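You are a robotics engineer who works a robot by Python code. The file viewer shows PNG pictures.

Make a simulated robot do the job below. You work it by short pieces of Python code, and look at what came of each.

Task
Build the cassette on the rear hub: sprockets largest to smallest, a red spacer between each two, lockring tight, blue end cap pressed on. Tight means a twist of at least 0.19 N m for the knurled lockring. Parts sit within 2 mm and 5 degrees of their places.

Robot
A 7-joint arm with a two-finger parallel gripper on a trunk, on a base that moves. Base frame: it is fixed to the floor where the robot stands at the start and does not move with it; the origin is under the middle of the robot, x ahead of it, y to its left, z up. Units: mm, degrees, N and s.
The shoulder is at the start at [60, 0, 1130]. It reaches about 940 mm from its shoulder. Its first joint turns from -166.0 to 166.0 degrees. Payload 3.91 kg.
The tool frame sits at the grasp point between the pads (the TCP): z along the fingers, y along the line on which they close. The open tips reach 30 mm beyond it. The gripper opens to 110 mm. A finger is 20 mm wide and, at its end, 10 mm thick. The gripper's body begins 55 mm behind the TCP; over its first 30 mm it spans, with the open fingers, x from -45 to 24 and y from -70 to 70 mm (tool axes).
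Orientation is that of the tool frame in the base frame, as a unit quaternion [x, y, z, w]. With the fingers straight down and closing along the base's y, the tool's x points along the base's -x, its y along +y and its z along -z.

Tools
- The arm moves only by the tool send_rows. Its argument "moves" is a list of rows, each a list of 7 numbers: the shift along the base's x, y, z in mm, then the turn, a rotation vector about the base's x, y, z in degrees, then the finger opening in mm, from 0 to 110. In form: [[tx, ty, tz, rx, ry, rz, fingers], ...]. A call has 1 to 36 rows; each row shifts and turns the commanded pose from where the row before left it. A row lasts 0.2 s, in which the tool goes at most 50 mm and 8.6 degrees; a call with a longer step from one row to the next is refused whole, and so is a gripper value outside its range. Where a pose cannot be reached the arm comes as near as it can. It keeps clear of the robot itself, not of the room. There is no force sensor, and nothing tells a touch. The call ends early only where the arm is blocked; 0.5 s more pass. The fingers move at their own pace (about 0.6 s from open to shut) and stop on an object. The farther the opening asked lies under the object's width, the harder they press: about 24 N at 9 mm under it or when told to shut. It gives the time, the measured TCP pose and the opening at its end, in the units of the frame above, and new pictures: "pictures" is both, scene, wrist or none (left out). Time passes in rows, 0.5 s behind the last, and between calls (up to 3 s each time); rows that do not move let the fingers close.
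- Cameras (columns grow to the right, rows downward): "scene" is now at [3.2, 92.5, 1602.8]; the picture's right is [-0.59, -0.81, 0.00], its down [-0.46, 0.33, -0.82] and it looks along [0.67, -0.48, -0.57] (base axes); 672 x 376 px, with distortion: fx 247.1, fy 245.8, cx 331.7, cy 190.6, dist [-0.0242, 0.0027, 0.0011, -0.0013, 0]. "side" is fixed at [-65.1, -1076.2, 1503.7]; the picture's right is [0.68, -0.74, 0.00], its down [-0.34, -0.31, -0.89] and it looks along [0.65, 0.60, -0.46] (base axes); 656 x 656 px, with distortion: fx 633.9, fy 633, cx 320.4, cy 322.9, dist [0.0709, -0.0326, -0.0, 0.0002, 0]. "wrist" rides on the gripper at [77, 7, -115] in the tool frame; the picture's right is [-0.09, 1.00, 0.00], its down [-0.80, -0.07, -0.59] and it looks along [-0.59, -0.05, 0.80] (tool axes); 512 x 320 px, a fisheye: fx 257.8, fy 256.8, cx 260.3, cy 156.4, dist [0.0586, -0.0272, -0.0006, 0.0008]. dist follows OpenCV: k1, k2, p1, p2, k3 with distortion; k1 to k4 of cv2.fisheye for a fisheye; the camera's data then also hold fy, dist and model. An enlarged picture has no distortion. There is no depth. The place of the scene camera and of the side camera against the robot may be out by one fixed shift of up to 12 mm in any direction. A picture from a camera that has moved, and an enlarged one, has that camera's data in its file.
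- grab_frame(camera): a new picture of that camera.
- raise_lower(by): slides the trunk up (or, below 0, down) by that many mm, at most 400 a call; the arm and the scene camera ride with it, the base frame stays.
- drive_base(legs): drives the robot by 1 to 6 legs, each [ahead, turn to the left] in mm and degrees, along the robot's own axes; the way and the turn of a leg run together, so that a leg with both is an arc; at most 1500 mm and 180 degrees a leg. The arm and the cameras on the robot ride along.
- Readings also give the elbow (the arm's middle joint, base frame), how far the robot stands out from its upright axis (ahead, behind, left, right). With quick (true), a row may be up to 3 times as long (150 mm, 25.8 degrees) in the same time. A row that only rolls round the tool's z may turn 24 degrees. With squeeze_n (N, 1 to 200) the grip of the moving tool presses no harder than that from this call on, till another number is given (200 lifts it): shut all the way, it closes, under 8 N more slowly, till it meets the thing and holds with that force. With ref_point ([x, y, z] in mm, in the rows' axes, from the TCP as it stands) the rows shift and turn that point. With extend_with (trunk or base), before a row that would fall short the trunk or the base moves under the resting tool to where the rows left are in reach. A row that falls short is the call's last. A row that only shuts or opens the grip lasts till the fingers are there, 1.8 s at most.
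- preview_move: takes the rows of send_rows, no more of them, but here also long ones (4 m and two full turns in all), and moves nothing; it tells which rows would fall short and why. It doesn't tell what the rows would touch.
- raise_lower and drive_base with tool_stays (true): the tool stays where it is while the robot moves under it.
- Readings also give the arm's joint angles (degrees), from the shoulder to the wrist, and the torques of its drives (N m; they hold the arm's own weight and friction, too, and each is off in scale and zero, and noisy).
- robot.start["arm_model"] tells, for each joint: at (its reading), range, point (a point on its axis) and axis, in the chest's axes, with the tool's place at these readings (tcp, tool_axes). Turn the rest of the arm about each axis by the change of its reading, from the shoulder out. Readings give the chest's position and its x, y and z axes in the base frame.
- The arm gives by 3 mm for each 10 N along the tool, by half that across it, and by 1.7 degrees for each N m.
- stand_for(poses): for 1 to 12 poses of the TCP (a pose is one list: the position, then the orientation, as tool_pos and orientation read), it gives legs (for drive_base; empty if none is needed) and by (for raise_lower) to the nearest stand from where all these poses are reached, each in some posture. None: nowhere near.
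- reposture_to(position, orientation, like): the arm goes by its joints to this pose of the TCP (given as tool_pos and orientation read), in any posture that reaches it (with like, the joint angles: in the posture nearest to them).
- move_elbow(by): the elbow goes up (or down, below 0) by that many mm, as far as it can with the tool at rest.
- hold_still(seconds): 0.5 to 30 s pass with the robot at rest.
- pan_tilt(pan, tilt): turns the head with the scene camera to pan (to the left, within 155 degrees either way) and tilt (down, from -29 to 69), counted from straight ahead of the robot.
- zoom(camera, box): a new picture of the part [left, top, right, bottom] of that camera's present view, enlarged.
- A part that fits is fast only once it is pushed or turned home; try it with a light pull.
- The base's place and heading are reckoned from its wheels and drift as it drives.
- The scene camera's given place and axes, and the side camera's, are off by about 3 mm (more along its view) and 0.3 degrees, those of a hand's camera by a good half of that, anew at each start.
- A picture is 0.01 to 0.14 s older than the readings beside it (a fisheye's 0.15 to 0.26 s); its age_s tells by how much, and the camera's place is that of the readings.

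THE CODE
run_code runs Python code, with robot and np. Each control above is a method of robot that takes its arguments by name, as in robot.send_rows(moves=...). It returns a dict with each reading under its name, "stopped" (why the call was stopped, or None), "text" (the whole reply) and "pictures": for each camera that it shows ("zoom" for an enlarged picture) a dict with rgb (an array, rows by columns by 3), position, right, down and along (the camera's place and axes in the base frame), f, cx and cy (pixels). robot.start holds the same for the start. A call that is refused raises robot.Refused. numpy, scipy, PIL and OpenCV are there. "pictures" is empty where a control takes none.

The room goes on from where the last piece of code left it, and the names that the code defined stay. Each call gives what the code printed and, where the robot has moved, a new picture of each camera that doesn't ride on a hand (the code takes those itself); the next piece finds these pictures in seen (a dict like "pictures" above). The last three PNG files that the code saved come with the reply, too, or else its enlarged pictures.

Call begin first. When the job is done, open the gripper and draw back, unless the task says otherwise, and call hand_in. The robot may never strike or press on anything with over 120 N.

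Request:
begin()

```text
The code runs in /workdir/runs/start0.
time: 0.0
tool_pos: [309.4, -237.7, 1194.3]
orientation: [0.0, 1.0, 0.0, 0.0]
grip_width: 110.1
joint angles: [-13.1, -7.1, -52.5, 118.7, -6.2, 65.8, -36.7]
joint torques: [-0.13, -3.45, 0.77, -7.56, 0.0, 0.03, 0.1]
elbow: [44.4, -34.1, 1507.2]
trunk travel left (down, up): [-575.0, 35.0]
robot x, y, heading: [0.6, 2.1, 0.2]
stands out: [364.0, 250.0, 258.0, 308.0]
chest position: [0.5, 0.4, 1129.9]
chest axes: [[1.0, 0.0, 0.0], [0.0, 1.0, 0.0], [0.0, 0.0, 1.0]]
head pan, tilt: [-35.8, 34.4]
at 0 s; pictures: scene, side
```

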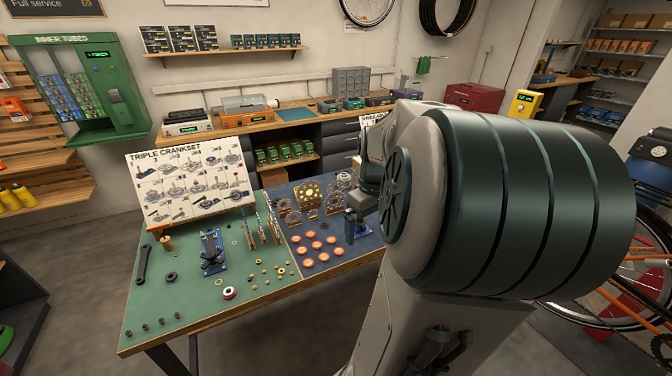

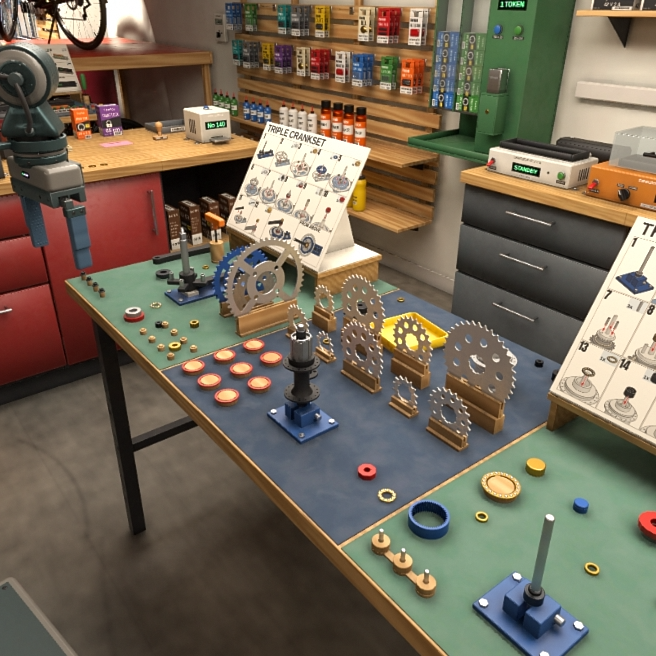

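```python
print(robot.start.keys())
print(robot.start['arm_model'])
print({k:{kk:vv for kk,vv in v.items() if kk!='rgb'} for k,v in robot.start['pictures'].items()})
from PIL import Image
def save(p,name):
    Image.fromarray(p['rgb']).save(name)
r=robot.zoom(camera='side',box=[160,260,400,500]); save(r['pictures']['zoom'],'a.png'); print({kk:vv for kk,vv in r['pictures']['zoom'].items() if kk!='rgb'}, r['pictures']['zoom']['rgb'].shape)
r=robot.zoom(camera='side',box=[320,270,560,510]); save(r['pictures']['zoom'],'b.png')
r=robot.zoom(camera='scene',box=[250,160,410,290]); save(r['pictures']['zoom'],'c.png')
```

```text
dict_keys(['stopped', 'text', 'time', 'tool_pos', 'orientation', 'grip_width', 'joint angles', 'joint torques', 'elbow', 'trunk travel left (down, up)', 'robot x, y, heading', 'stands out', 'chest position', 'chest axes', 'head pan, tilt', 'pictures', 'arm_model'])
{'at': [-13.08, -7.13, -52.51, 118.75, -6.17, 65.77, -36.65], 'range': [[-164.0, 164.0], [-84.0, 118.0], [-147.0, 147.0], [2.0, 147.0], [-164.0, 164.0], [-115.0, 115.0], [-172.0, 172.0]], 'point': [[60.0, 0.0, -159.9], [60.0, 0.0, 0.1], [46.2, -3.2, 113.2], [43.1, -34.7, 380.0], [135.0, -108.2, 368.2], [309.0, -237.7, 270.4], [309.0, -237.7, 200.4]], 'axis': [[0.0, 0.0, -1.0], [-0.2264, 0.974, 0.0], [-0.1208, -0.0281, 0.9923], [0.6291, 0.771, 0.0984], [0.7313, -0.5442, -0.4111], [0.5972, 0.8021, 0.0005], [-0.0003, 0.0009, -1.0]], 'slides': [False, False, False, False, False, False, False], 'tcp': [309.0, -237.5, 65.4], 'tool_axes': [[-1.0, 0.0003, 0.0003], [0.0003, 1.0, 0.0009], [-0.0003, 0.0009, -1.0]]}
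{'scene': {'position': array([   3.2,   92.5, 1602.8]), 'right': array([-0.5853, -0.8108,  0.    ]), 'down': array([-0.4586,  0.331 , -0.8247]), 'along': array([ 0.6687, -0.4827, -0.5656]), 'f': 247.1, 'cx': 331.7, 'cy': 190.6, 'fy': 245.8, 'dist': array([-0.0242,  0.0027,  0.0011, -0.0013,  0.    ]), 'model': 'radial', 'age_s': 0.027}, 'wrist': {'position': array([ 231.9, -231.6, 1311.1]), 'right': array([8.680e-02, 9.962e-01, 2.000e-04]), 'down': array([ 0.8019, -0.07  ,  0.5933]), 'along': array([ 0.591 , -0.0513, -0.805 ]), 'f': 257.8, 'cx': 260.3, 'cy': 156.4, 'fy': 256.8, 'dist': array([ 0.0586, -0.0272, -0.0006,  0.0008]), 'model': 'fisheye', 'age_s': 0.186}, 'side': {'position': array([  -65.1, -1076.2,  1503.7]), 'right': array([ 0.6775, -0.7355,  0.    ]), 'down': array([-0.339 , -0.3122, -0.8875]), 'along': array([ 0.6528,  0.6012, -0.4609]), 'f': 633.9, 'cx': 320.4, 'cy': 322.9, 'fy': 633.0, 'dist': array([ 0.0709, -0.0326, -0.    ,  0.0002,  0.    ]), 'model': 'radial', 'age_s': 0.067}}
{'position': array([  -65.1, -1076.2,  1503.7]), 'right': array([ 0.6775, -0.7355,  0.    ]), 'down': array([-0.339 , -0.3122, -0.8875]), 'along': array([ 0.6528,  0.6012, -0.4609]), 'f': 1737.4, 'cx': 437.8, 'cy': 172.4, 'age_s': 0.067} (656, 656, 3)
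at 0 s; pictures: a.png, b.png, c.png
```

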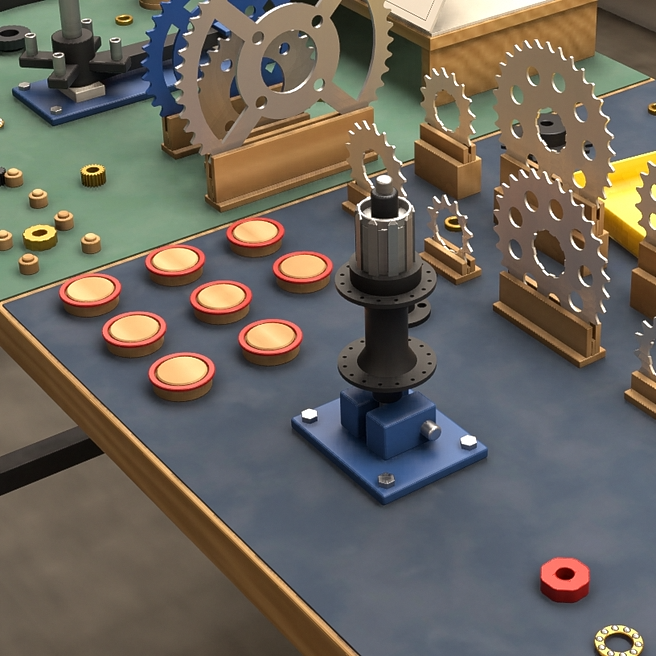

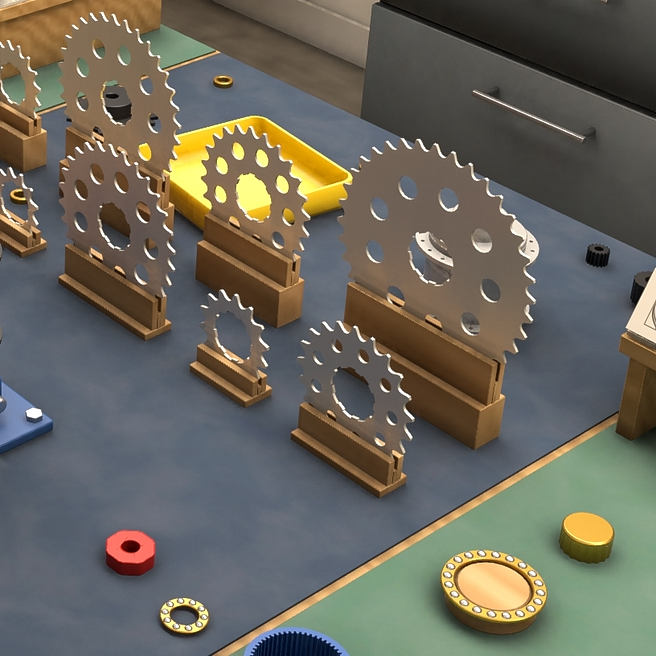

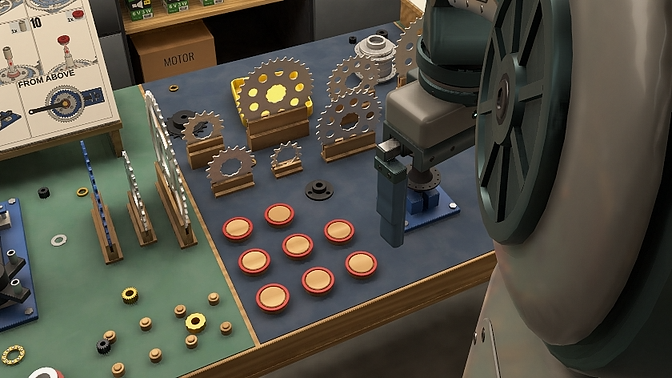

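```python
r=robot.grab_frame(camera='wrist'); save(r['pictures']['wrist'],'a.png')
r=robot.zoom(camera='side',box=[440,200,656,416]); save(r['pictures']['zoom'],'b.png')
r=robot.zoom(camera='scene',box=[280,200,360,245]); save(r['pictures']['zoom'],'c.png')
print(r['text'])
```

```text
8.34 times; it has an f, cx and cy of its own
at 0 s; pictures: a.png, b.png, c.png
```

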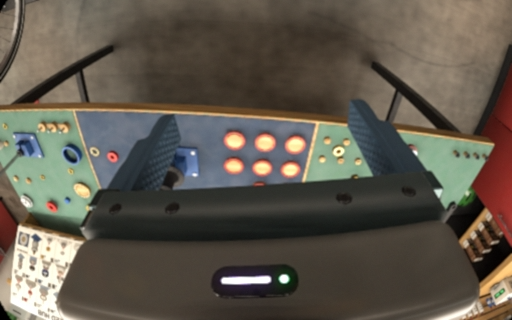

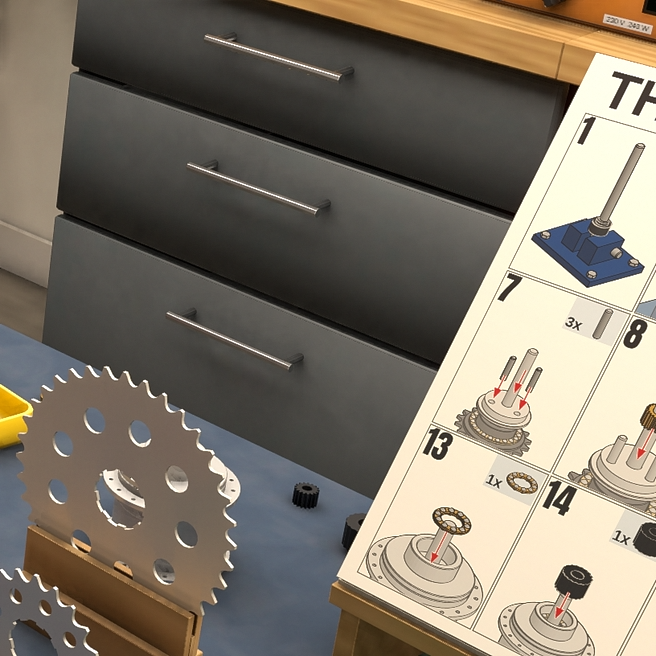

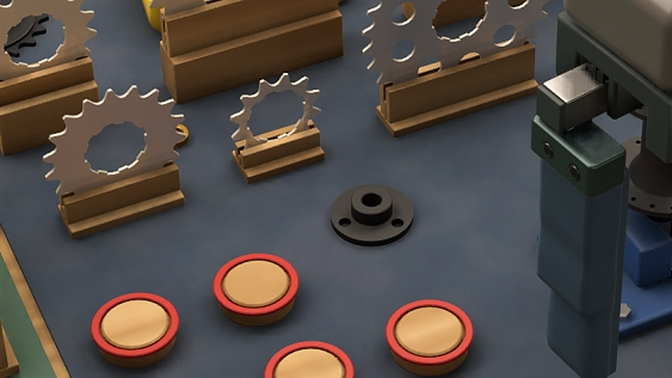

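```python
import cv2
from scipy.spatial.transform import Rotation as Rot
def ray(p,u,v):
    f=p['f']; fy=p.get('fy',f)
    K=np.array([[f,0,p['cx']],[0,fy,p['cy']],[0,0,1.]])
    pt=np.array([[[u,v]]],float)
    if 'dist' in p and p.get('model')=='fisheye':
        n=cv2.fisheye.undistortPoints(pt,K,np.array(p['dist'],float))[0,0]
    elif 'dist' in p:
        n=cv2.undistortPoints(pt,K,np.array(p['dist'],float))[0,0]
    else:
        n=np.array([(u-p['cx'])/f,(v-p['cy'])/fy])
    d=n[0]*np.array(p['right'])+n[1]*np.array(p['down'])+np.array(p['along'])
    return np.array(p['position'],float), d/np.linalg.norm(d)
def proj(p,X):
    X=np.atleast_2d(np.array(X,float))
    R=np.array([p['right'],p['down'],p['along']],float)
    c=(X-np.array(p['position']))@R.T
    f=p['f']; fy=p.get('fy',f)
    K=np.array([[f,0,p['cx']],[0,fy,p['cy']],[0,0,1.]])
    if 'dist' in p and p.get('model')=='fisheye':
        o=cv2.fisheye.projectPoints(c.reshape(-1,1,3),np.zeros(3),np.zeros(3),K,np.array(p['dist'],float))[0]
    elif 'dist' in p:
        o=cv2.projectPoints(c.reshape(-1,1,3),np.zeros(3),np.zeros(3),K,np.array(p['dist'],float))[0]
    else:
        o=np.stack([f*c[:,0]/c[:,2]+p['cx'],fy*c[:,1]/c[:,2]+p['cy']],1)
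    return o.reshape(-1,2)
def onz(p,u,v,z):
    o,d=ray(p,u,v); return o+d*(z-o[2])/d[2]
def onplane(p,u,v,P0,n):
    o,d=ray(p,u,v); return o+d*np.dot(np.array(P0)-o,n)/np.dot(d,n)
def tri(obs):
    A=np.zeros((3,3)); b=np.zeros(3); rs=[]
    for p,u,v in obs:
        o,d=ray(p,u,v); M=np.eye(3)-np.outer(d,d); A+=M; b+=M@o; rs.append((o,M))
    X=np.linalg.solve(A,b)
    return X,[round(float(np.linalg.norm(M@(X-o))),2) for o,M in rs]
np.set_printoptions(precision=2,suppress=True,linewidth=150)
def Z(cam,box,name=None):
    p=robot.zoom(camera=cam,box=[float(x) for x in box])['pictures']['zoom']
    if name: save(p,name)
    return p
s1=Z('side',[160,260,400,500]); c1=Z('scene',[250,160,410,290])
pairs=[((90,292),(273,297)),((175,261),(253,260)),((255,234),(237,228)),((134,331),(318,279)),((221,298),(297,245)),((302,269),(279,215)),((182,371),(361,263)),((270,339),(339,230))]
for a,b in pairs: print(tri([(s1,*a),(c1,*b)]))
print(robot.start['text'])
```

```text
(array([ 539.12, -188.43,  866.95]), [1.33, 1.33])
(array([ 607.73, -198.72,  866.99]), [1.61, 1.61])
(array([ 674.26, -210.72,  866.07]), [1.21, 1.21])
(array([ 528.59, -251.35,  867.35]), [1.91, 1.91])
(array([ 596.31, -262.03,  866.79]), [1.28, 1.28])
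(array([ 662.65, -273.49,  865.48]), [0.68, 0.68])
(array([ 517.85, -313.75,  867.96]), [1.14, 1.14])
(array([ 584.76, -325.67,  866.71]), [1.8, 1.8])
time: 0.0
tool_pos: [309.4, -237.7, 1194.3]
orientation: [0.0, 1.0, 0.0, 0.0]
grip_width: 110.1
joint angles: [-13.1, -7.1, -52.5, 118.7, -6.2, 65.8, -36.7]
joint torques: [-0.13, -3.45, 0.77, -7.56, 0.0, 0.03, 0.1]
elbow: [44.4, -34.1, 1507.2]
trunk travel left (down, up): [-575.0, 35.0]
robot x, y, heading: [0.6, 2.1, 0.2]
stands out: [364.0, 250.0, 258.0, 308.0]
chest position: [0.5, 0.4, 1129.9]
chest axes: [[1.0, 0.0, 0.0], [0.0, 1.0, 0.0], [0.0, 0.0, 1.0]]
head pan, tilt: [-35.8, 34.4]
at 0 s; pictures: 008_zoom.png, 009_zoom.png
```

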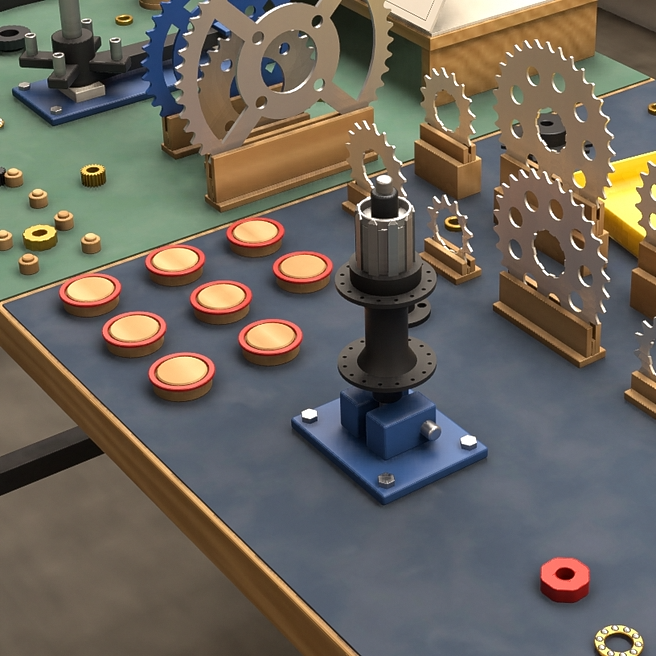

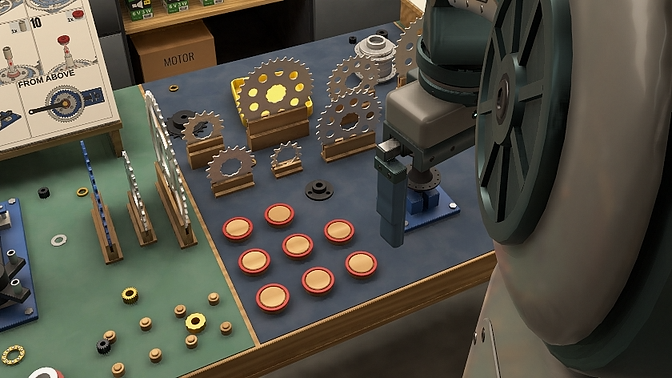

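```python
s2=Z('side',[320,270,560,510])
for n,(u,v) in dict(hubbase1=(293,428),hubbase2=(384,505),hubbase3=(488,458),edge1=(0,303),edge2=(355,654),rednut=(565,588)).items(): print(n,onz(s1,u,v,855))
for n,(u,v) in dict(a=(60,283),b=(150,338),c=(172,330),d=(191,370),e=(248,406),f=(292,438),g=(381,497),h=(476,450),i=(500,436),j=(278,327),tray=(260,185),blue=(295,650),far=(655,265),far2=(230,50)).items(): print(n,onz(s2,u,v,855))
print(onz(robot.start['pictures']['side'],581,508,860))
print(tri([(s1,384,183),(robot.start['pictures']['wrist'],160,185)]))
```

```text
hubbase1 [ 534.24 -399.97  855.  ]
hubbase2 [ 517.91 -495.98  855.  ]
hubbase3 [ 594.14 -511.06  855.  ]
edge1 [ 496.29 -138.01  855.  ]
edge2 [ 418.08 -571.76  855.  ]
rednut [ 533.6  -620.73  855.  ]
a [ 726.07 -401.72  855.  ]
b [ 714.59 -491.21  855.  ]
c [ 732.16 -496.1   855.  ]
d [ 703.43 -533.83  855.  ]
e [ 696.25 -584.01  855.  ]
f [ 687.46 -623.08  855.  ]
g [ 675.55 -693.27  855.  ]
h [ 752.98 -711.77  855.  ]
i [ 775.44 -715.63  855.  ]
j [ 783.46 -546.41  855.  ]
tray [ 939.18 -421.94  855.  ]
blue [ 537.84 -726.85  855.  ]
far [1032.52 -698.66  855.  ]
far2 [1130.11 -254.43  855.  ]
[ 680.11 -884.24  860.  ]
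(array([ 544.55, -444.27, 1009.27]), [35.33, 35.33])
at 0 s; pictures: 010_zoom.png
```

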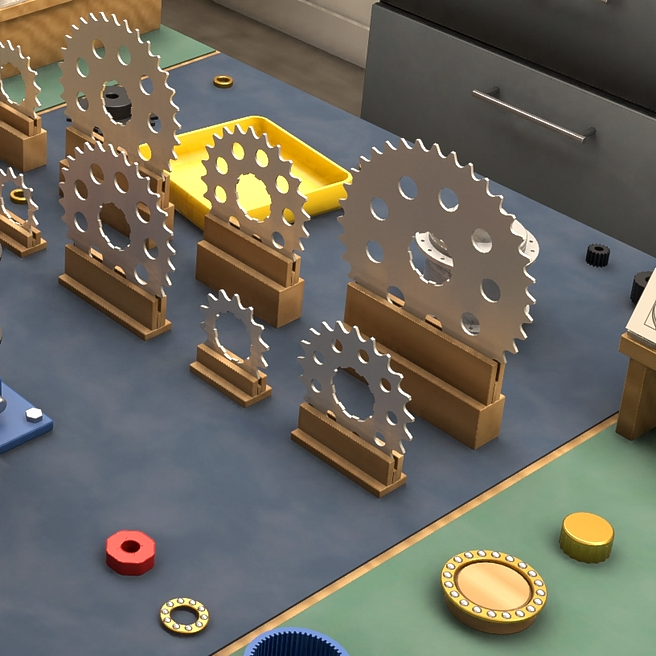

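```python
print(onz(robot.start['pictures']['side'],8,580,300),onz(robot.start['pictures']['side'],8,580,600),onz(robot.start['pictures']['side'],135,532,0))
r=robot.pan_tilt(pan=-100,tilt=55); save(r['pictures']['scene'],'a.png')
r=robot.pan_tilt(pan=20,tilt=60); save(r['pictures']['scene'],'b.png')
r=robot.pan_tilt(pan=140,tilt=60); save(r['pictures']['scene'],'c.png')
```

```text
[218.36 154.58 300.  ] [ 147.71 -152.17  600.  ] [628.85 350.01   0.  ]
at 7 s; pictures: scene, side, a.png, b.png, c.png
```

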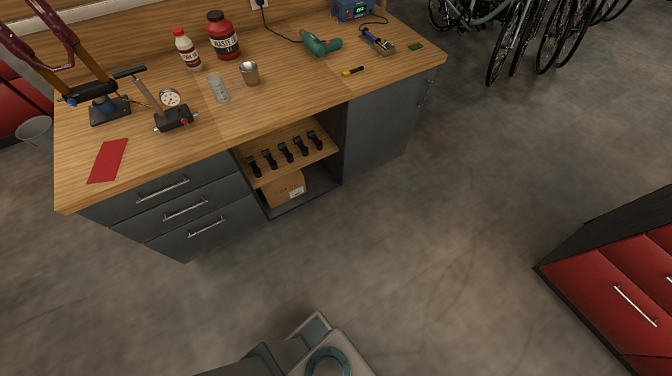

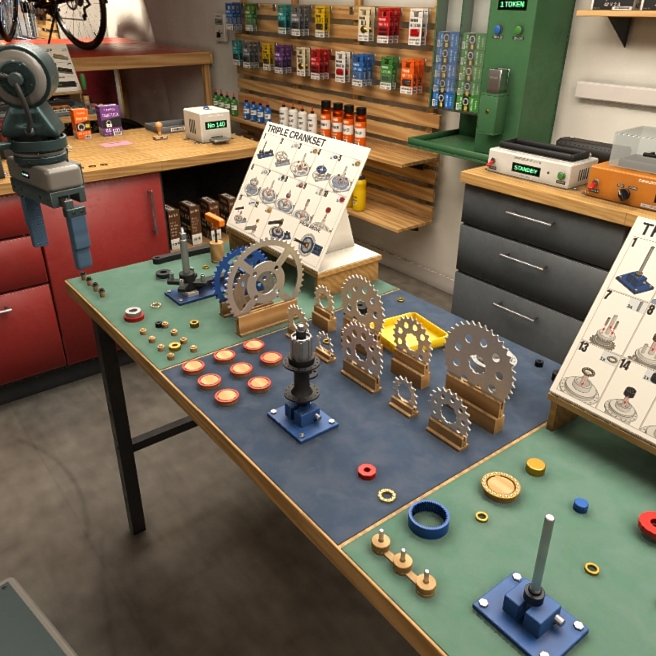

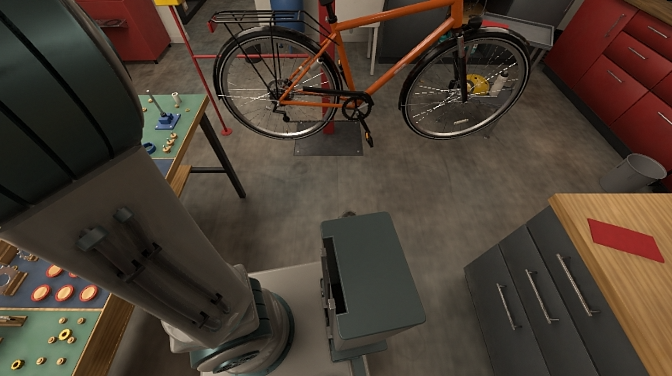

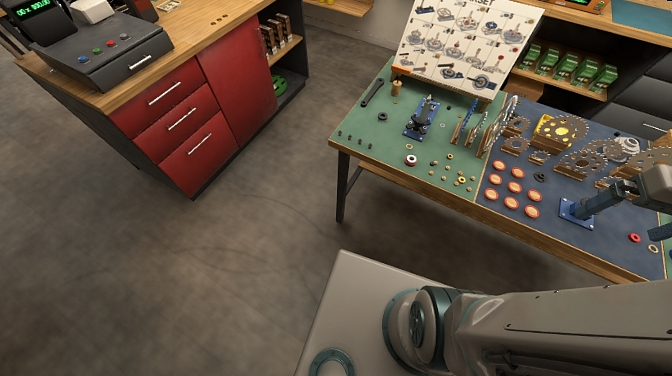

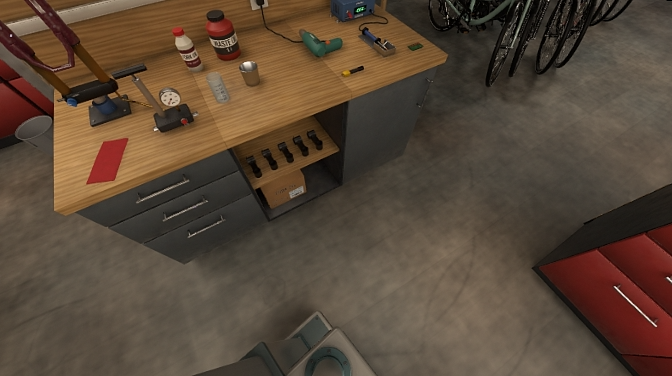

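```python
p=seen['scene']
print(onz(p,185,263,0),onz(p,405,153,0),onz(p,68,213,900),onz(p,447,55,900))
r=robot.pan_tilt(pan=20,tilt=60); p=r['pictures']['scene']
for z in (900,950,1000): print(onz(p,340,250,z),onz(p,440,287,z))
r=robot.pan_tilt(pan=-100,tilt=55); p=r['pictures']['scene']
print(onz(p,245,197,0),onz(p,330,155,0),onz(p,465,268,0),onz(p,550,195,900))
```

```text
[-1014.33  -265.87     0.  ] [-713.21 1458.76    0.  ] [-878.26 -212.61  900.  ] [-641.72 1330.22  900.  ]
[184.07 221.09 900.  ] [180.04 -50.45 900.  ]
[169.6  217.62 950.  ] [165.87 -33.47 950.  ]
[ 155.13  214.15 1000.  ] [ 151.71  -16.5  1000.  ]
[  382.33 -1064.68     0.  ] [ -330.06 -1383.44     0.  ] [-1017.06  -263.33     0.  ] [-886.85 -246.91  900.  ]
at 11 s; pictures: scene, side
```

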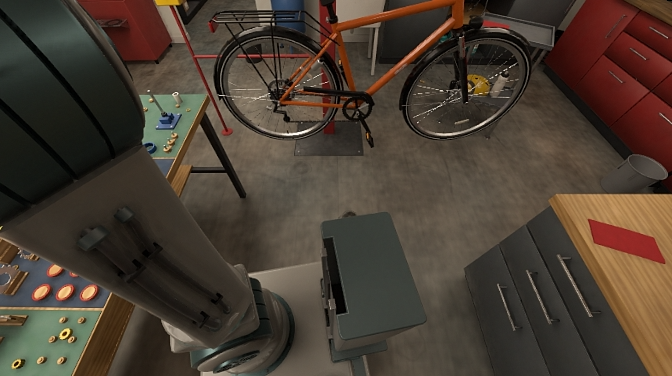

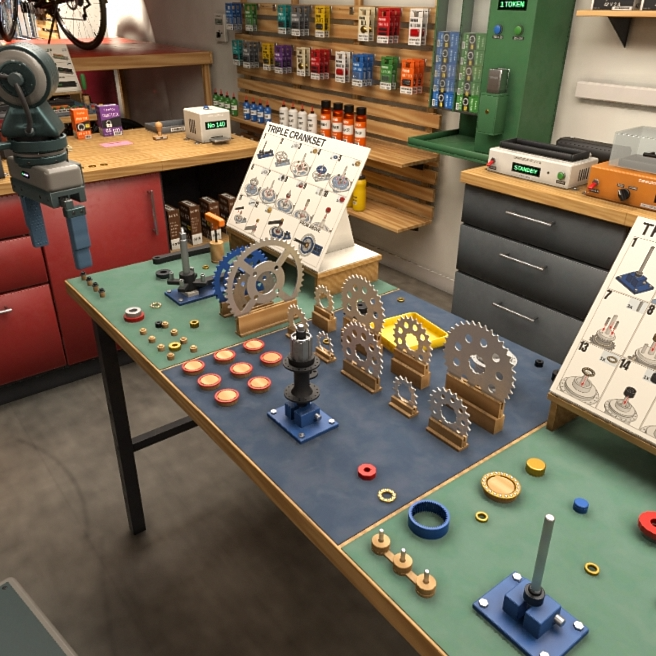

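```python
r=robot.drive_base(legs=[[0,-77],[330,0],[0,66.8]]); print(r['text'])
r=robot.pan_tilt(pan=-5,tilt=45); print(r['text'])
```

```text
time: 19.9
tool_pos: [333.3, -597.0, 1194.2]
orientation: [0.075, 0.997, 0.0, 0.001]
grip_width: 110.1
joint angles: [-13.0, -7.2, -52.4, 118.8, -6.2, 65.8, -36.6]
joint torques: [0.12, -3.56, 0.53, -7.48, 0.05, 0.02, 0.07]
elbow: [98.9, -354.3, 1508.9]
trunk travel left (down, up): [-575.0, 35.0]
robot x, y, heading: [61.9, -314.1, -8.6]
stands out: [364.0, 250.0, 258.0, 308.0]
chest position: [63.2, -315.5, 1129.7]
chest axes: [[0.9891, -0.1475, 0.0001], [0.1475, 0.9891, 0.0001], [-0.0001, 0.0, 1.0]]
head pan, tilt: [-99.9, 55.0]
time: 22.0
tool_pos: [333.1, -597.2, 1194.2]
orientation: [0.076, 0.997, 0.0, 0.001]
grip_width: 110.1
joint angles: [-13.0, -7.2, -52.4, 118.8, -6.2, 65.8, -36.6]
joint torques: [-0.07, -3.31, 0.66, -7.69, -0.02, 0.02, 0.09]
elbow: [98.9, -354.3, 1508.9]
trunk travel left (down, up): [-575.0, 35.0]
robot x, y, heading: [61.9, -314.0, -8.7]
stands out: [364.0, 250.0, 258.0, 308.0]
chest position: [63.3, -315.4, 1129.7]
chest axes: [[0.9889, -0.1488, 0.0], [0.1488, 0.9889, 0.0], [0.0, 0.0, 1.0]]
head pan, tilt: [-5.1, 45.0]
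at 22 s; pictures: scene, side
```

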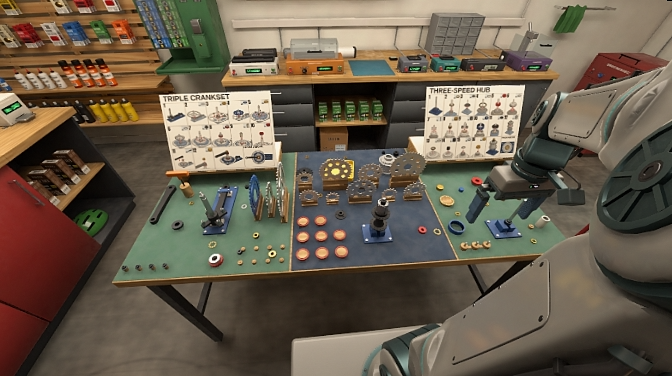

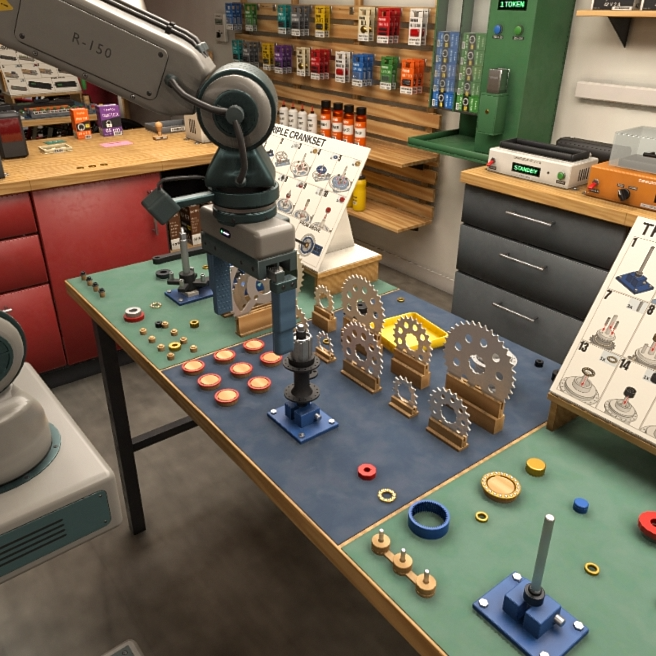

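```python
c1=Z('scene',[285,145,445,235],'a.png')
c2=Z('scene',[290,145,400,207],'b.png')
c3=Z('scene',[345,145,455,207],'c.png')
```

```text
at 22 s; pictures: a.png, b.png, c.png
```

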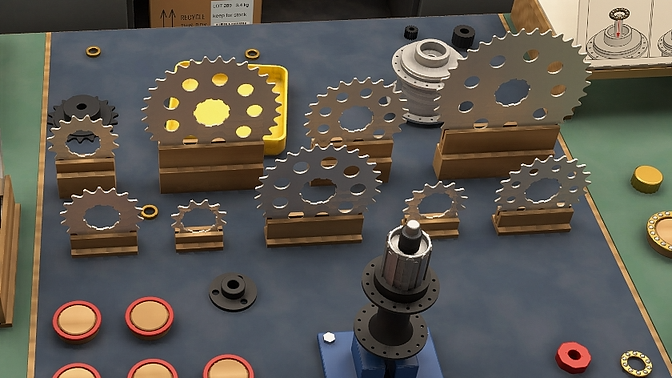

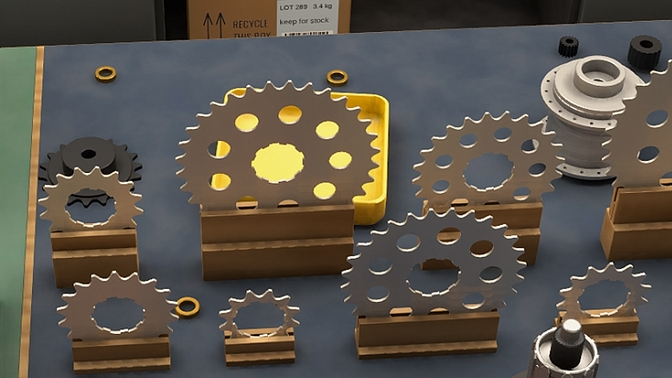

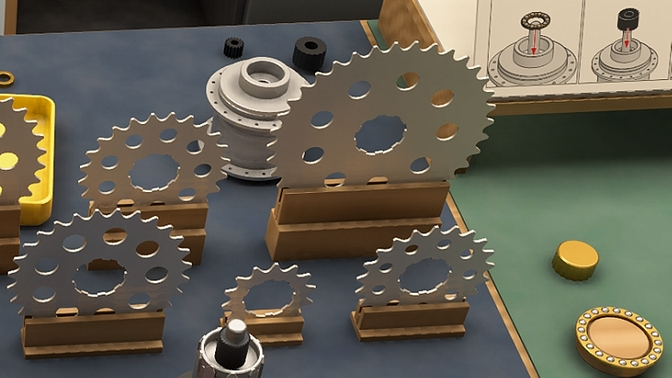

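```python
Z('scene',[415,85,535,170],'a.png')
Z('scene',[155,88,285,175],'b.png')
Z('side',[440,430,656,646],'c.png')
```

```text
at 22 s; pictures: a.png, b.png, c.png
```

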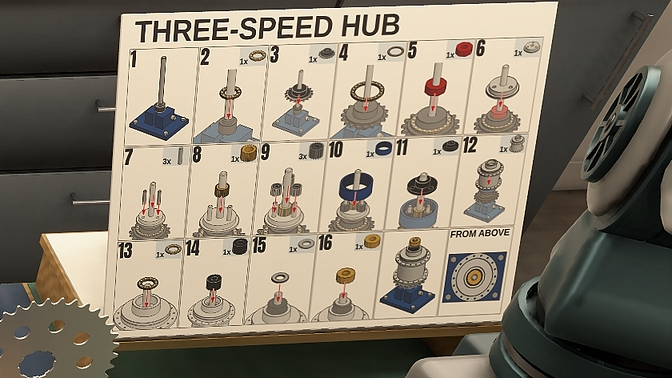

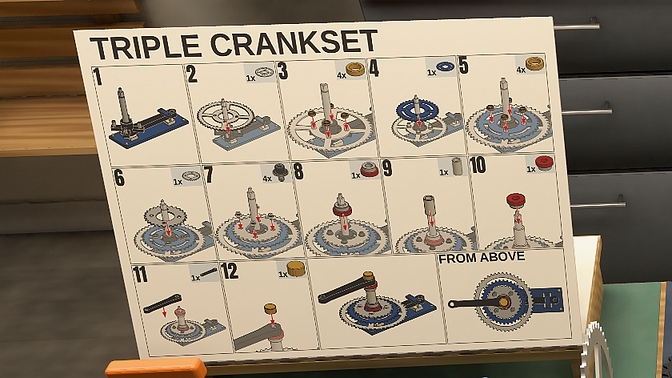

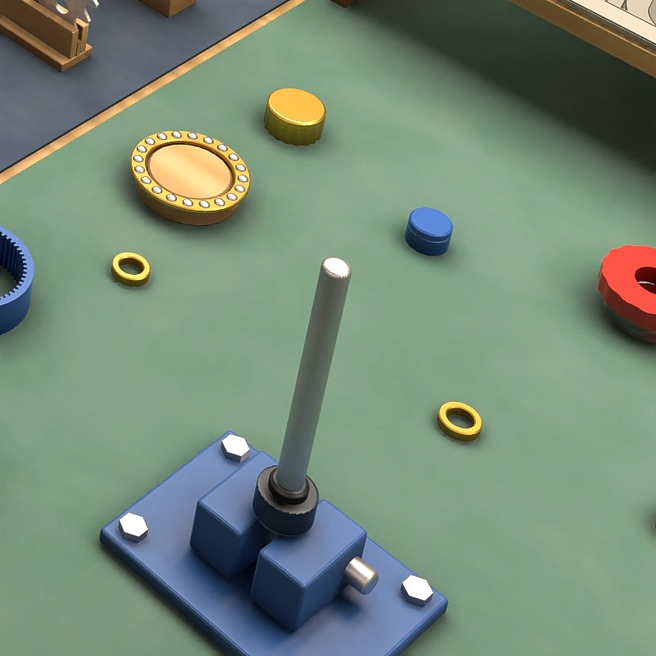

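```python
Z('scene',[110,165,300,290],'a.png')
Z('scene',[425,165,575,260],'b.png')
Z('side',[80,240,230,390],'c.png')
```

```text
at 22 s; pictures: a.png, b.png, c.png
```

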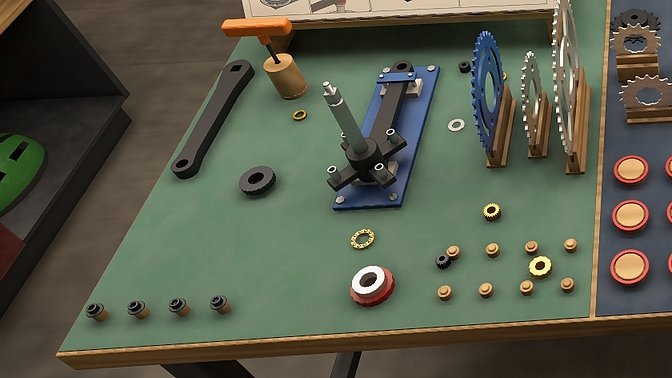

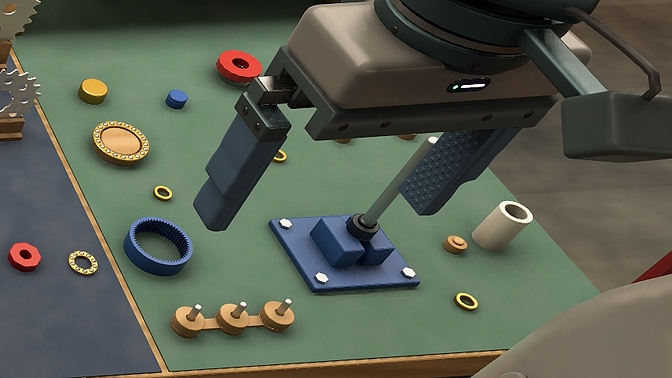

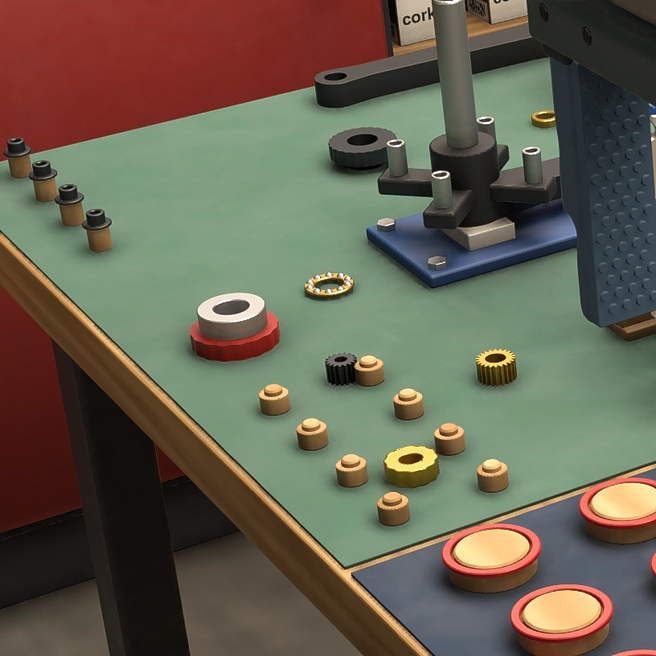

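```python
a=Z('side',[140,250,190,300],'a.png')
b=Z('side',[262,315,342,395],'b.png')
c=Z('scene',[150,205,210,245],'c.png')
print(onz(a,328,300,860), onz(c,300,190,860))
```

```text
[781.14 249.1  860.  ] [762.12 248.13 860.  ]
at 22 s; pictures: a.png, b.png, c.png
```

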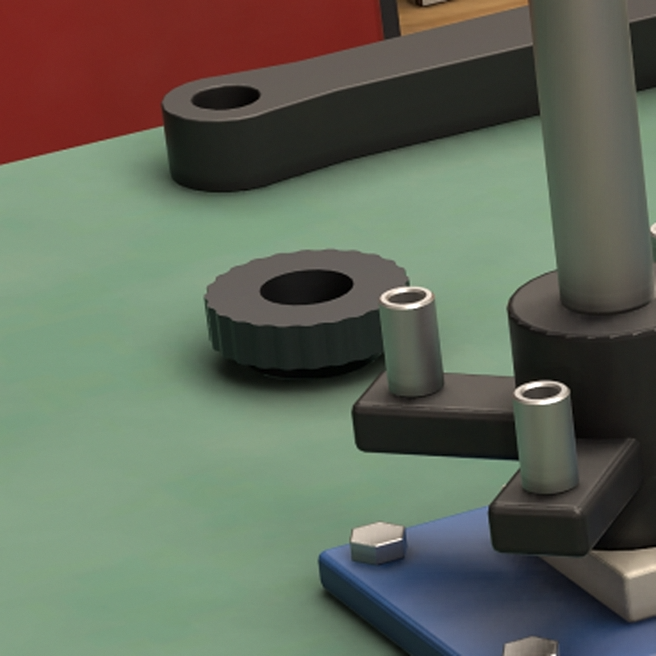

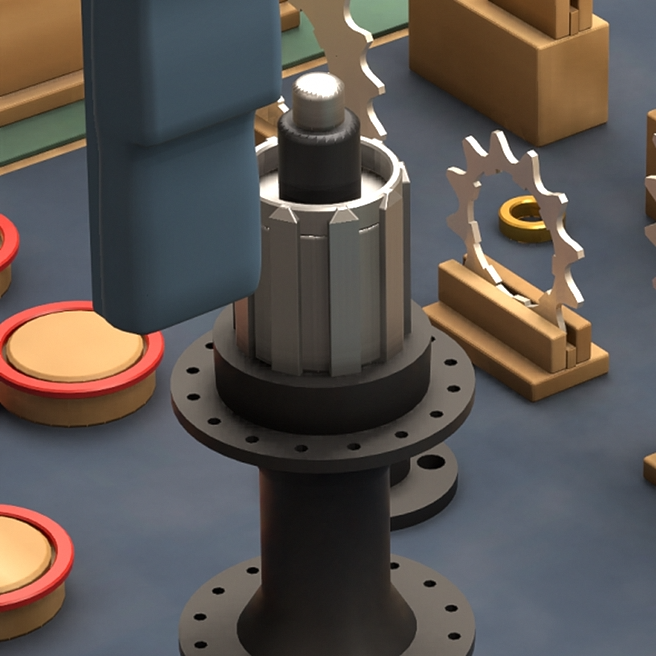

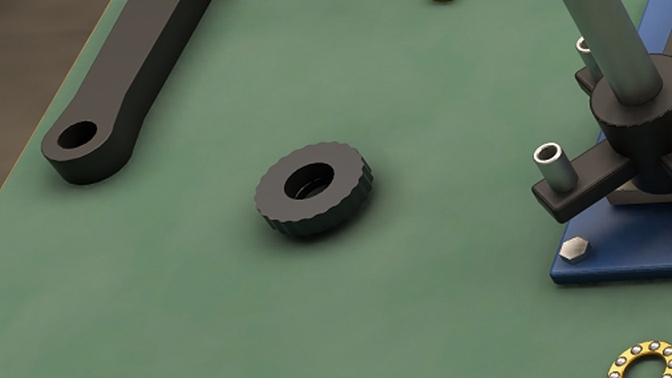

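```python
ANG=np.radians(-10.2)
U=np.array([np.cos(ANG),np.sin(ANG),0]); V=np.array([-np.sin(ANG),np.cos(ANG),0]); W=np.array([0,0,1.])
def uv(X): X=np.array(X,float); return np.array([X@U,X@V,X[2]])
def xy(u,v,z): return u*U+v*V+z*W
def mkR(z,x):
    z=np.array(z,float); z/=np.linalg.norm(z); x=np.array(x,float); x=x-z*(x@z); x/=np.linalg.norm(x)
    return Rot.from_matrix(np.stack([x,np.cross(z,x),z],1))
def rz(a): return Rot.from_rotvec([0,0,np.radians(a)])
def rax(ax,a): ax=np.array(ax,float); return Rot.from_rotvec(ax/np.linalg.norm(ax)*np.radians(a))
class S: pass
st=S(); st.r=None; st.grip=110
def upd(r):
    st.r=r; st.p=np.array(r['tool_pos'],float); st.R=Rot.from_quat(r['orientation']); st.w=r['grip_width']; st.q=np.array(r['joint angles']); st.tq=np.array(r['joint torques'])
    if r['stopped']: print('STOPPED:',r['stopped'])
    return r
upd(r); st.cp=st.p.copy(); st.cR=st.R
def sync(): st.cp=st.p.copy(); st.cR=st.R
def mkrows(p0,R0,p1,R1,g,v=40,w=8):
    d=np.array(p1)-p0; rv=np.degrees((R1*R0.inv()).as_rotvec())
    n=max(1,int(np.ceil(max(np.linalg.norm(d)/v,np.linalg.norm(rv)/w)-1e-9)))
    return [[*map(float,d/n),*map(float,rv/n),float(g)] for _ in range(n)]
def show():
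    print('p',st.p,'uv',uv(st.p),'err',st.p-st.cp,'rerr',np.degrees((st.R*st.cR.inv()).as_rotvec()),'w',st.w,'q',st.q,'tq',st.tq)
def send(rows,**kw):
    for i in range(0,len(rows),36):
        ch=rows[i:i+36]
        r=upd(robot.send_rows(moves=ch,**kw))
        if r['stopped']:
            print(r['text']); sync(); raise RuntimeError('stopped')
        for row in ch:
            st.cp=st.cp+np.array(row[:3]); st.cR=Rot.from_rotvec(np.radians(row[3:6]))*st.cR; st.grip=row[6]
    return r
def path(wps,v=40,w=8,g=None):
    rows=[]; p,R=st.cp,st.cR; g=st.grip if g is None else g
    for wp in wps:
        p1=np.array(wp[0],float) if wp[0] is not None else p; R1=wp[1] if len(wp)>1 and wp[1] is not None else R
        rows+=mkrows(p,R,p1,R1,g,wp[2] if len(wp)>2 else v,w); p,R=p1,R1
    return rows
def go(p=None,R=None,g=None,v=40,w=8,quiet=False,**kw):
    r=send(path([(p,R)],v,w,g),**kw)
    if not quiet: show()
    return r
def rel(d,**kw): return go(st.cp+np.array(d,float),**kw)
def grip(g,**kw):
    r=send([[0,0,0,0,0,0,float(g)]],**kw); print('width',st.w); return r
def prev(wps):
    rows=[]; p,R=st.cp,st.cR
    for wp in wps:
        p1=np.array(wp[0],float); R1=wp[1]
        rows+=[[*map(float,p1-p),*map(float,np.degrees((R1*R.inv()).as_rotvec())),float(st.grip)]]; p,R=p1,R1
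    t=robot.preview_move(moves=rows)['text']; print(t); return t
def G(cam='wrist',name=None):
    p=robot.grab_frame(camera=cam)['pictures'][cam]
    if name: save(p,name)
    return p
Rd=mkR(-W,-U)
print(tri([(b,318,85),(c1,411,226)]))
HUB=np.array([565,-456,1025.])
R1=rax(V,15)*Rd
print(R1.as_matrix())
prev([(HUB+np.array([0,0,70])+U*20,R1)])
```

```text
(array([ 562.55, -453.35, 1037.37]), [3.37, 3.37])
[[-0.95  0.18 -0.25]
 [ 0.17  0.98  0.05]
 [ 0.26 -0.   -0.97]]
every row is in reach
at 22 s; pictures: scene, side
```

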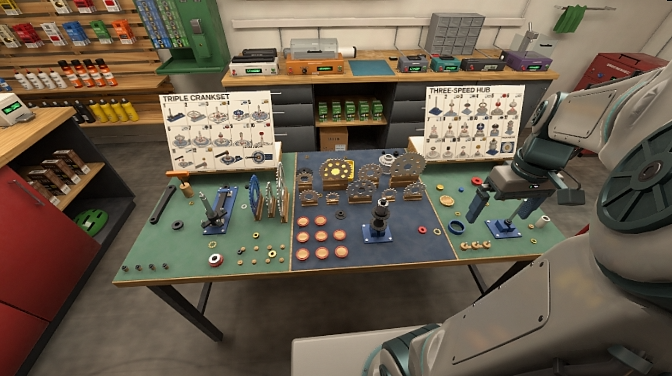

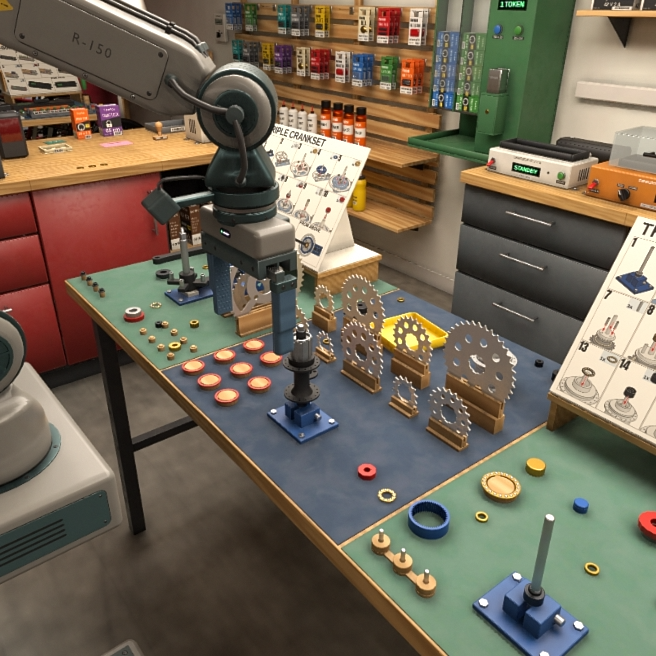

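```python
HUB=np.array([563,-454,1037.])
go(HUB+U*44+W*110,R1)
go(HUB+U*44+W*30,R1)
w=G('wrist','a.png'); print(w['position'])
c=proj(w,HUB-W*20)[0]; print(c)
wz=Z('wrist',[c[0]-56,max(0,c[1]-35),c[0]+56,max(0,c[1]-35)+70],'b.png')
```

```text
p [ 605.5 -463.2 1146.6] uv [ 677.96 -348.65 1146.6 ] err [-0.8  -1.41 -0.4 ] rerr [0.25 0.2  0.57] w 110.1 q [-18.4  33.9 -38.5  83.2  16.2  84.7 -20.2] tq [  0.17 -18.35  -3.32  -7.19  -0.01   0.26   0.05]
p [ 604.9 -464.  1066.6] uv [ 677.51 -349.55 1066.6 ] err [-1.4  -2.21 -0.4 ] rerr [0.24 0.2  0.45] w 110.1 q [-17.1  38.4 -35.8  89.7  18.5  74.1 -21.7] tq [ -0.39 -18.82  -3.4   -6.39  -0.03   0.24   0.15]
[ 561.1 -451.  1196.4]
[261.65  63.6 ]
at 25 s; pictures: scene, side, a.png, b.png
```

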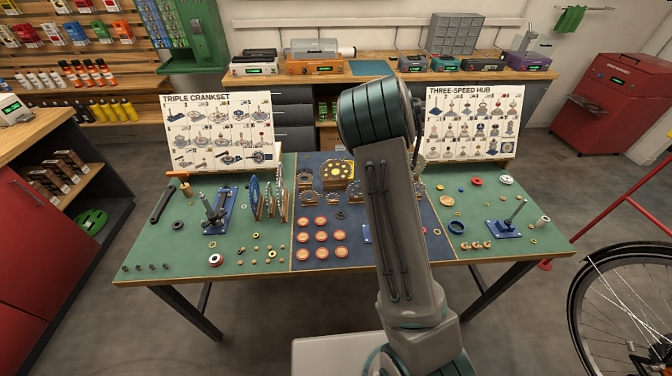

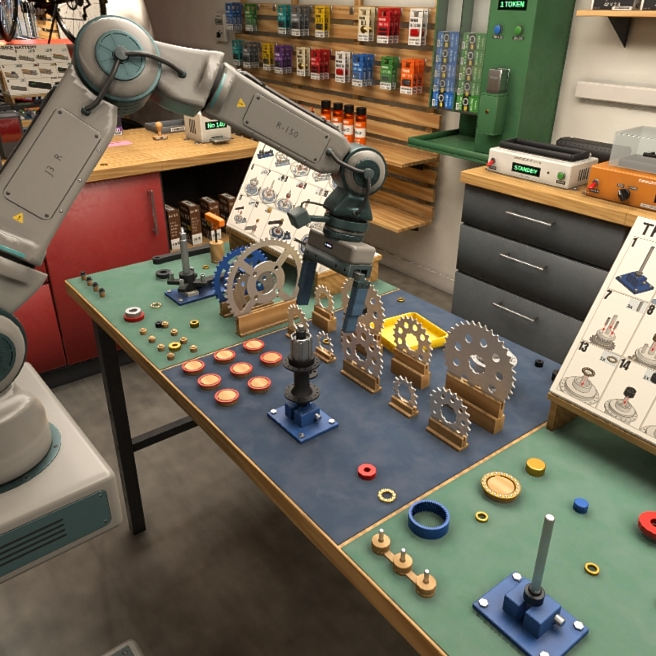

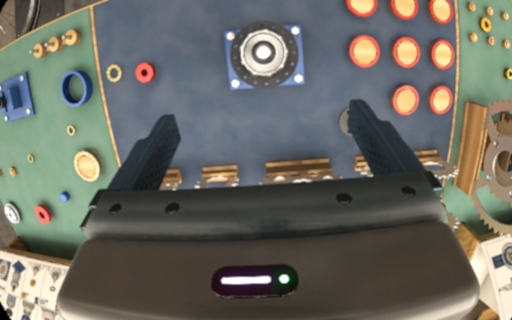

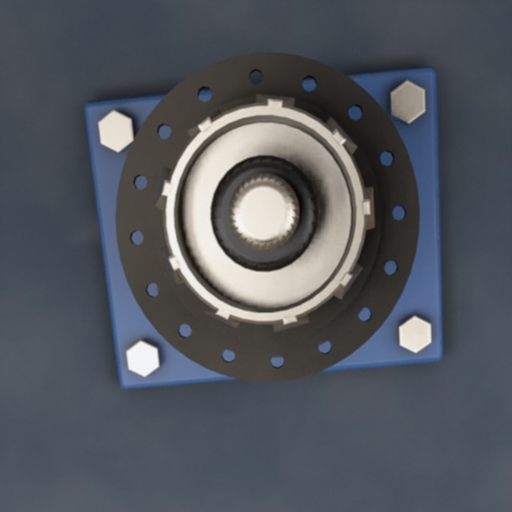

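```python
def ZW(X,half,name=None,cam='wrist'):
    w=G(cam); c=proj(w,X)[0]; H,Wd=w['rgb'].shape[:2]
    l=min(max(0,c[0]-half),Wd-2*half); t=min(max(0,c[1]-half),H-2*half)
    return Z(cam,[l,t,l+2*half,t+2*half],name)
def rect(p,O,ex,ey,half,sc):
    # image: right=ex, up=ey
    n=int(2*half*sc); g=(np.arange(n)-(n-1)/2)/sc
    X=np.array(O)[None,None]+g[None,:,None]*np.array(ex)[None,None]-g[:,None,None]*np.array(ey)[None,None]
    q=proj(p,X.reshape(-1,3)).reshape(n,n,2).astype(np.float32)
    return cv2.remap(p['rgb'],q[...,0],q[...,1],cv2.INTER_CUBIC)
def sv(img,name): Image.fromarray(img).save(name)
print({k:v for k,v in wz.items() if k!='rgb'},wz['rgb'].shape)
h1=ZW(HUB-W*20,42,'a.png')
for i in range(3):
    send([[0,0,0,0,0,0,110]]); show()
h1b=ZW(HUB-W*20,42)
go(HUB+U*0+W*35,Rd)
h2=ZW(HUB-W*25,45,'b.png')
go(HUB-U*30+W*20,rax(V,-25)*Rd)
h3=ZW(HUB-W*25,50,'c.png')
```

```text
{'position': array([ 561.1, -451. , 1196.4]), 'right': array([ 0.25,  0.97, -0.02]), 'down': array([ 0.9 , -0.23,  0.36]), 'along': array([ 0.35, -0.11, -0.93]), 'f': 1079.6, 'cx': 249.2, 'cy': 672.5, 'age_s': 0.192} (512, 512, 3)
p [ 605.3 -463.8 1066.6] uv [ 677.87 -349.28 1066.6 ] err [-1.   -2.01 -0.4 ] rerr [0.21 0.09 0.34] w 110.1 q [-17.1  38.3 -35.8  89.7  18.5  74.1 -21.7] tq [ -0.27 -19.45  -3.75  -6.35  -0.16   0.27   0.12]
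p [ 605.2 -463.8 1066.8] uv [ 677.77 -349.3  1066.8 ] err [-1.1  -2.01 -0.2 ] rerr [0.21 0.09 0.34] w 110.1 q [-17.1  38.3 -35.8  89.8  18.5  74.1 -21.7] tq [ -0.09 -19.17  -3.63  -6.37  -0.11   0.32   0.1 ]
p [ 605.1 -463.8 1066.9] uv [ 677.67 -349.32 1066.9 ] err [-1.2  -2.01 -0.1 ] rerr [0.21 0.09 0.34] w 110.1 q [-17.1  38.3 -35.8  89.7  18.5  74.1 -21.7] tq [ -0.11 -19.06  -3.51  -6.5   -0.1    0.31   0.08]
p [ 562.7 -453.2 1075.3] uv [ 634.06 -346.39 1075.3 ] err [-0.3  0.8  3.3] rerr [ 0.21 -0.25  0.33] w 110.1 q [-22.7  23.9 -37.7 109.8  18.6  52.2 -22.9] tq [ -0.05 -13.7   -2.52  -6.98  -0.04   0.1    0.1 ]
p [ 532.7 -450.  1058. ] uv [ 603.97 -348.55 1058.  ] err [-0.77 -1.31  1.  ] rerr [-0.07 -0.03  0.43] w 110.1 q [-15.4  10.8 -27.6 132.9  35.7  15.5 -42.3] tq [ -0.39 -10.66  -1.15  -6.35   0.03  -0.26   0.09]
at 28 s; pictures: scene, side, a.png, b.png, c.png
```

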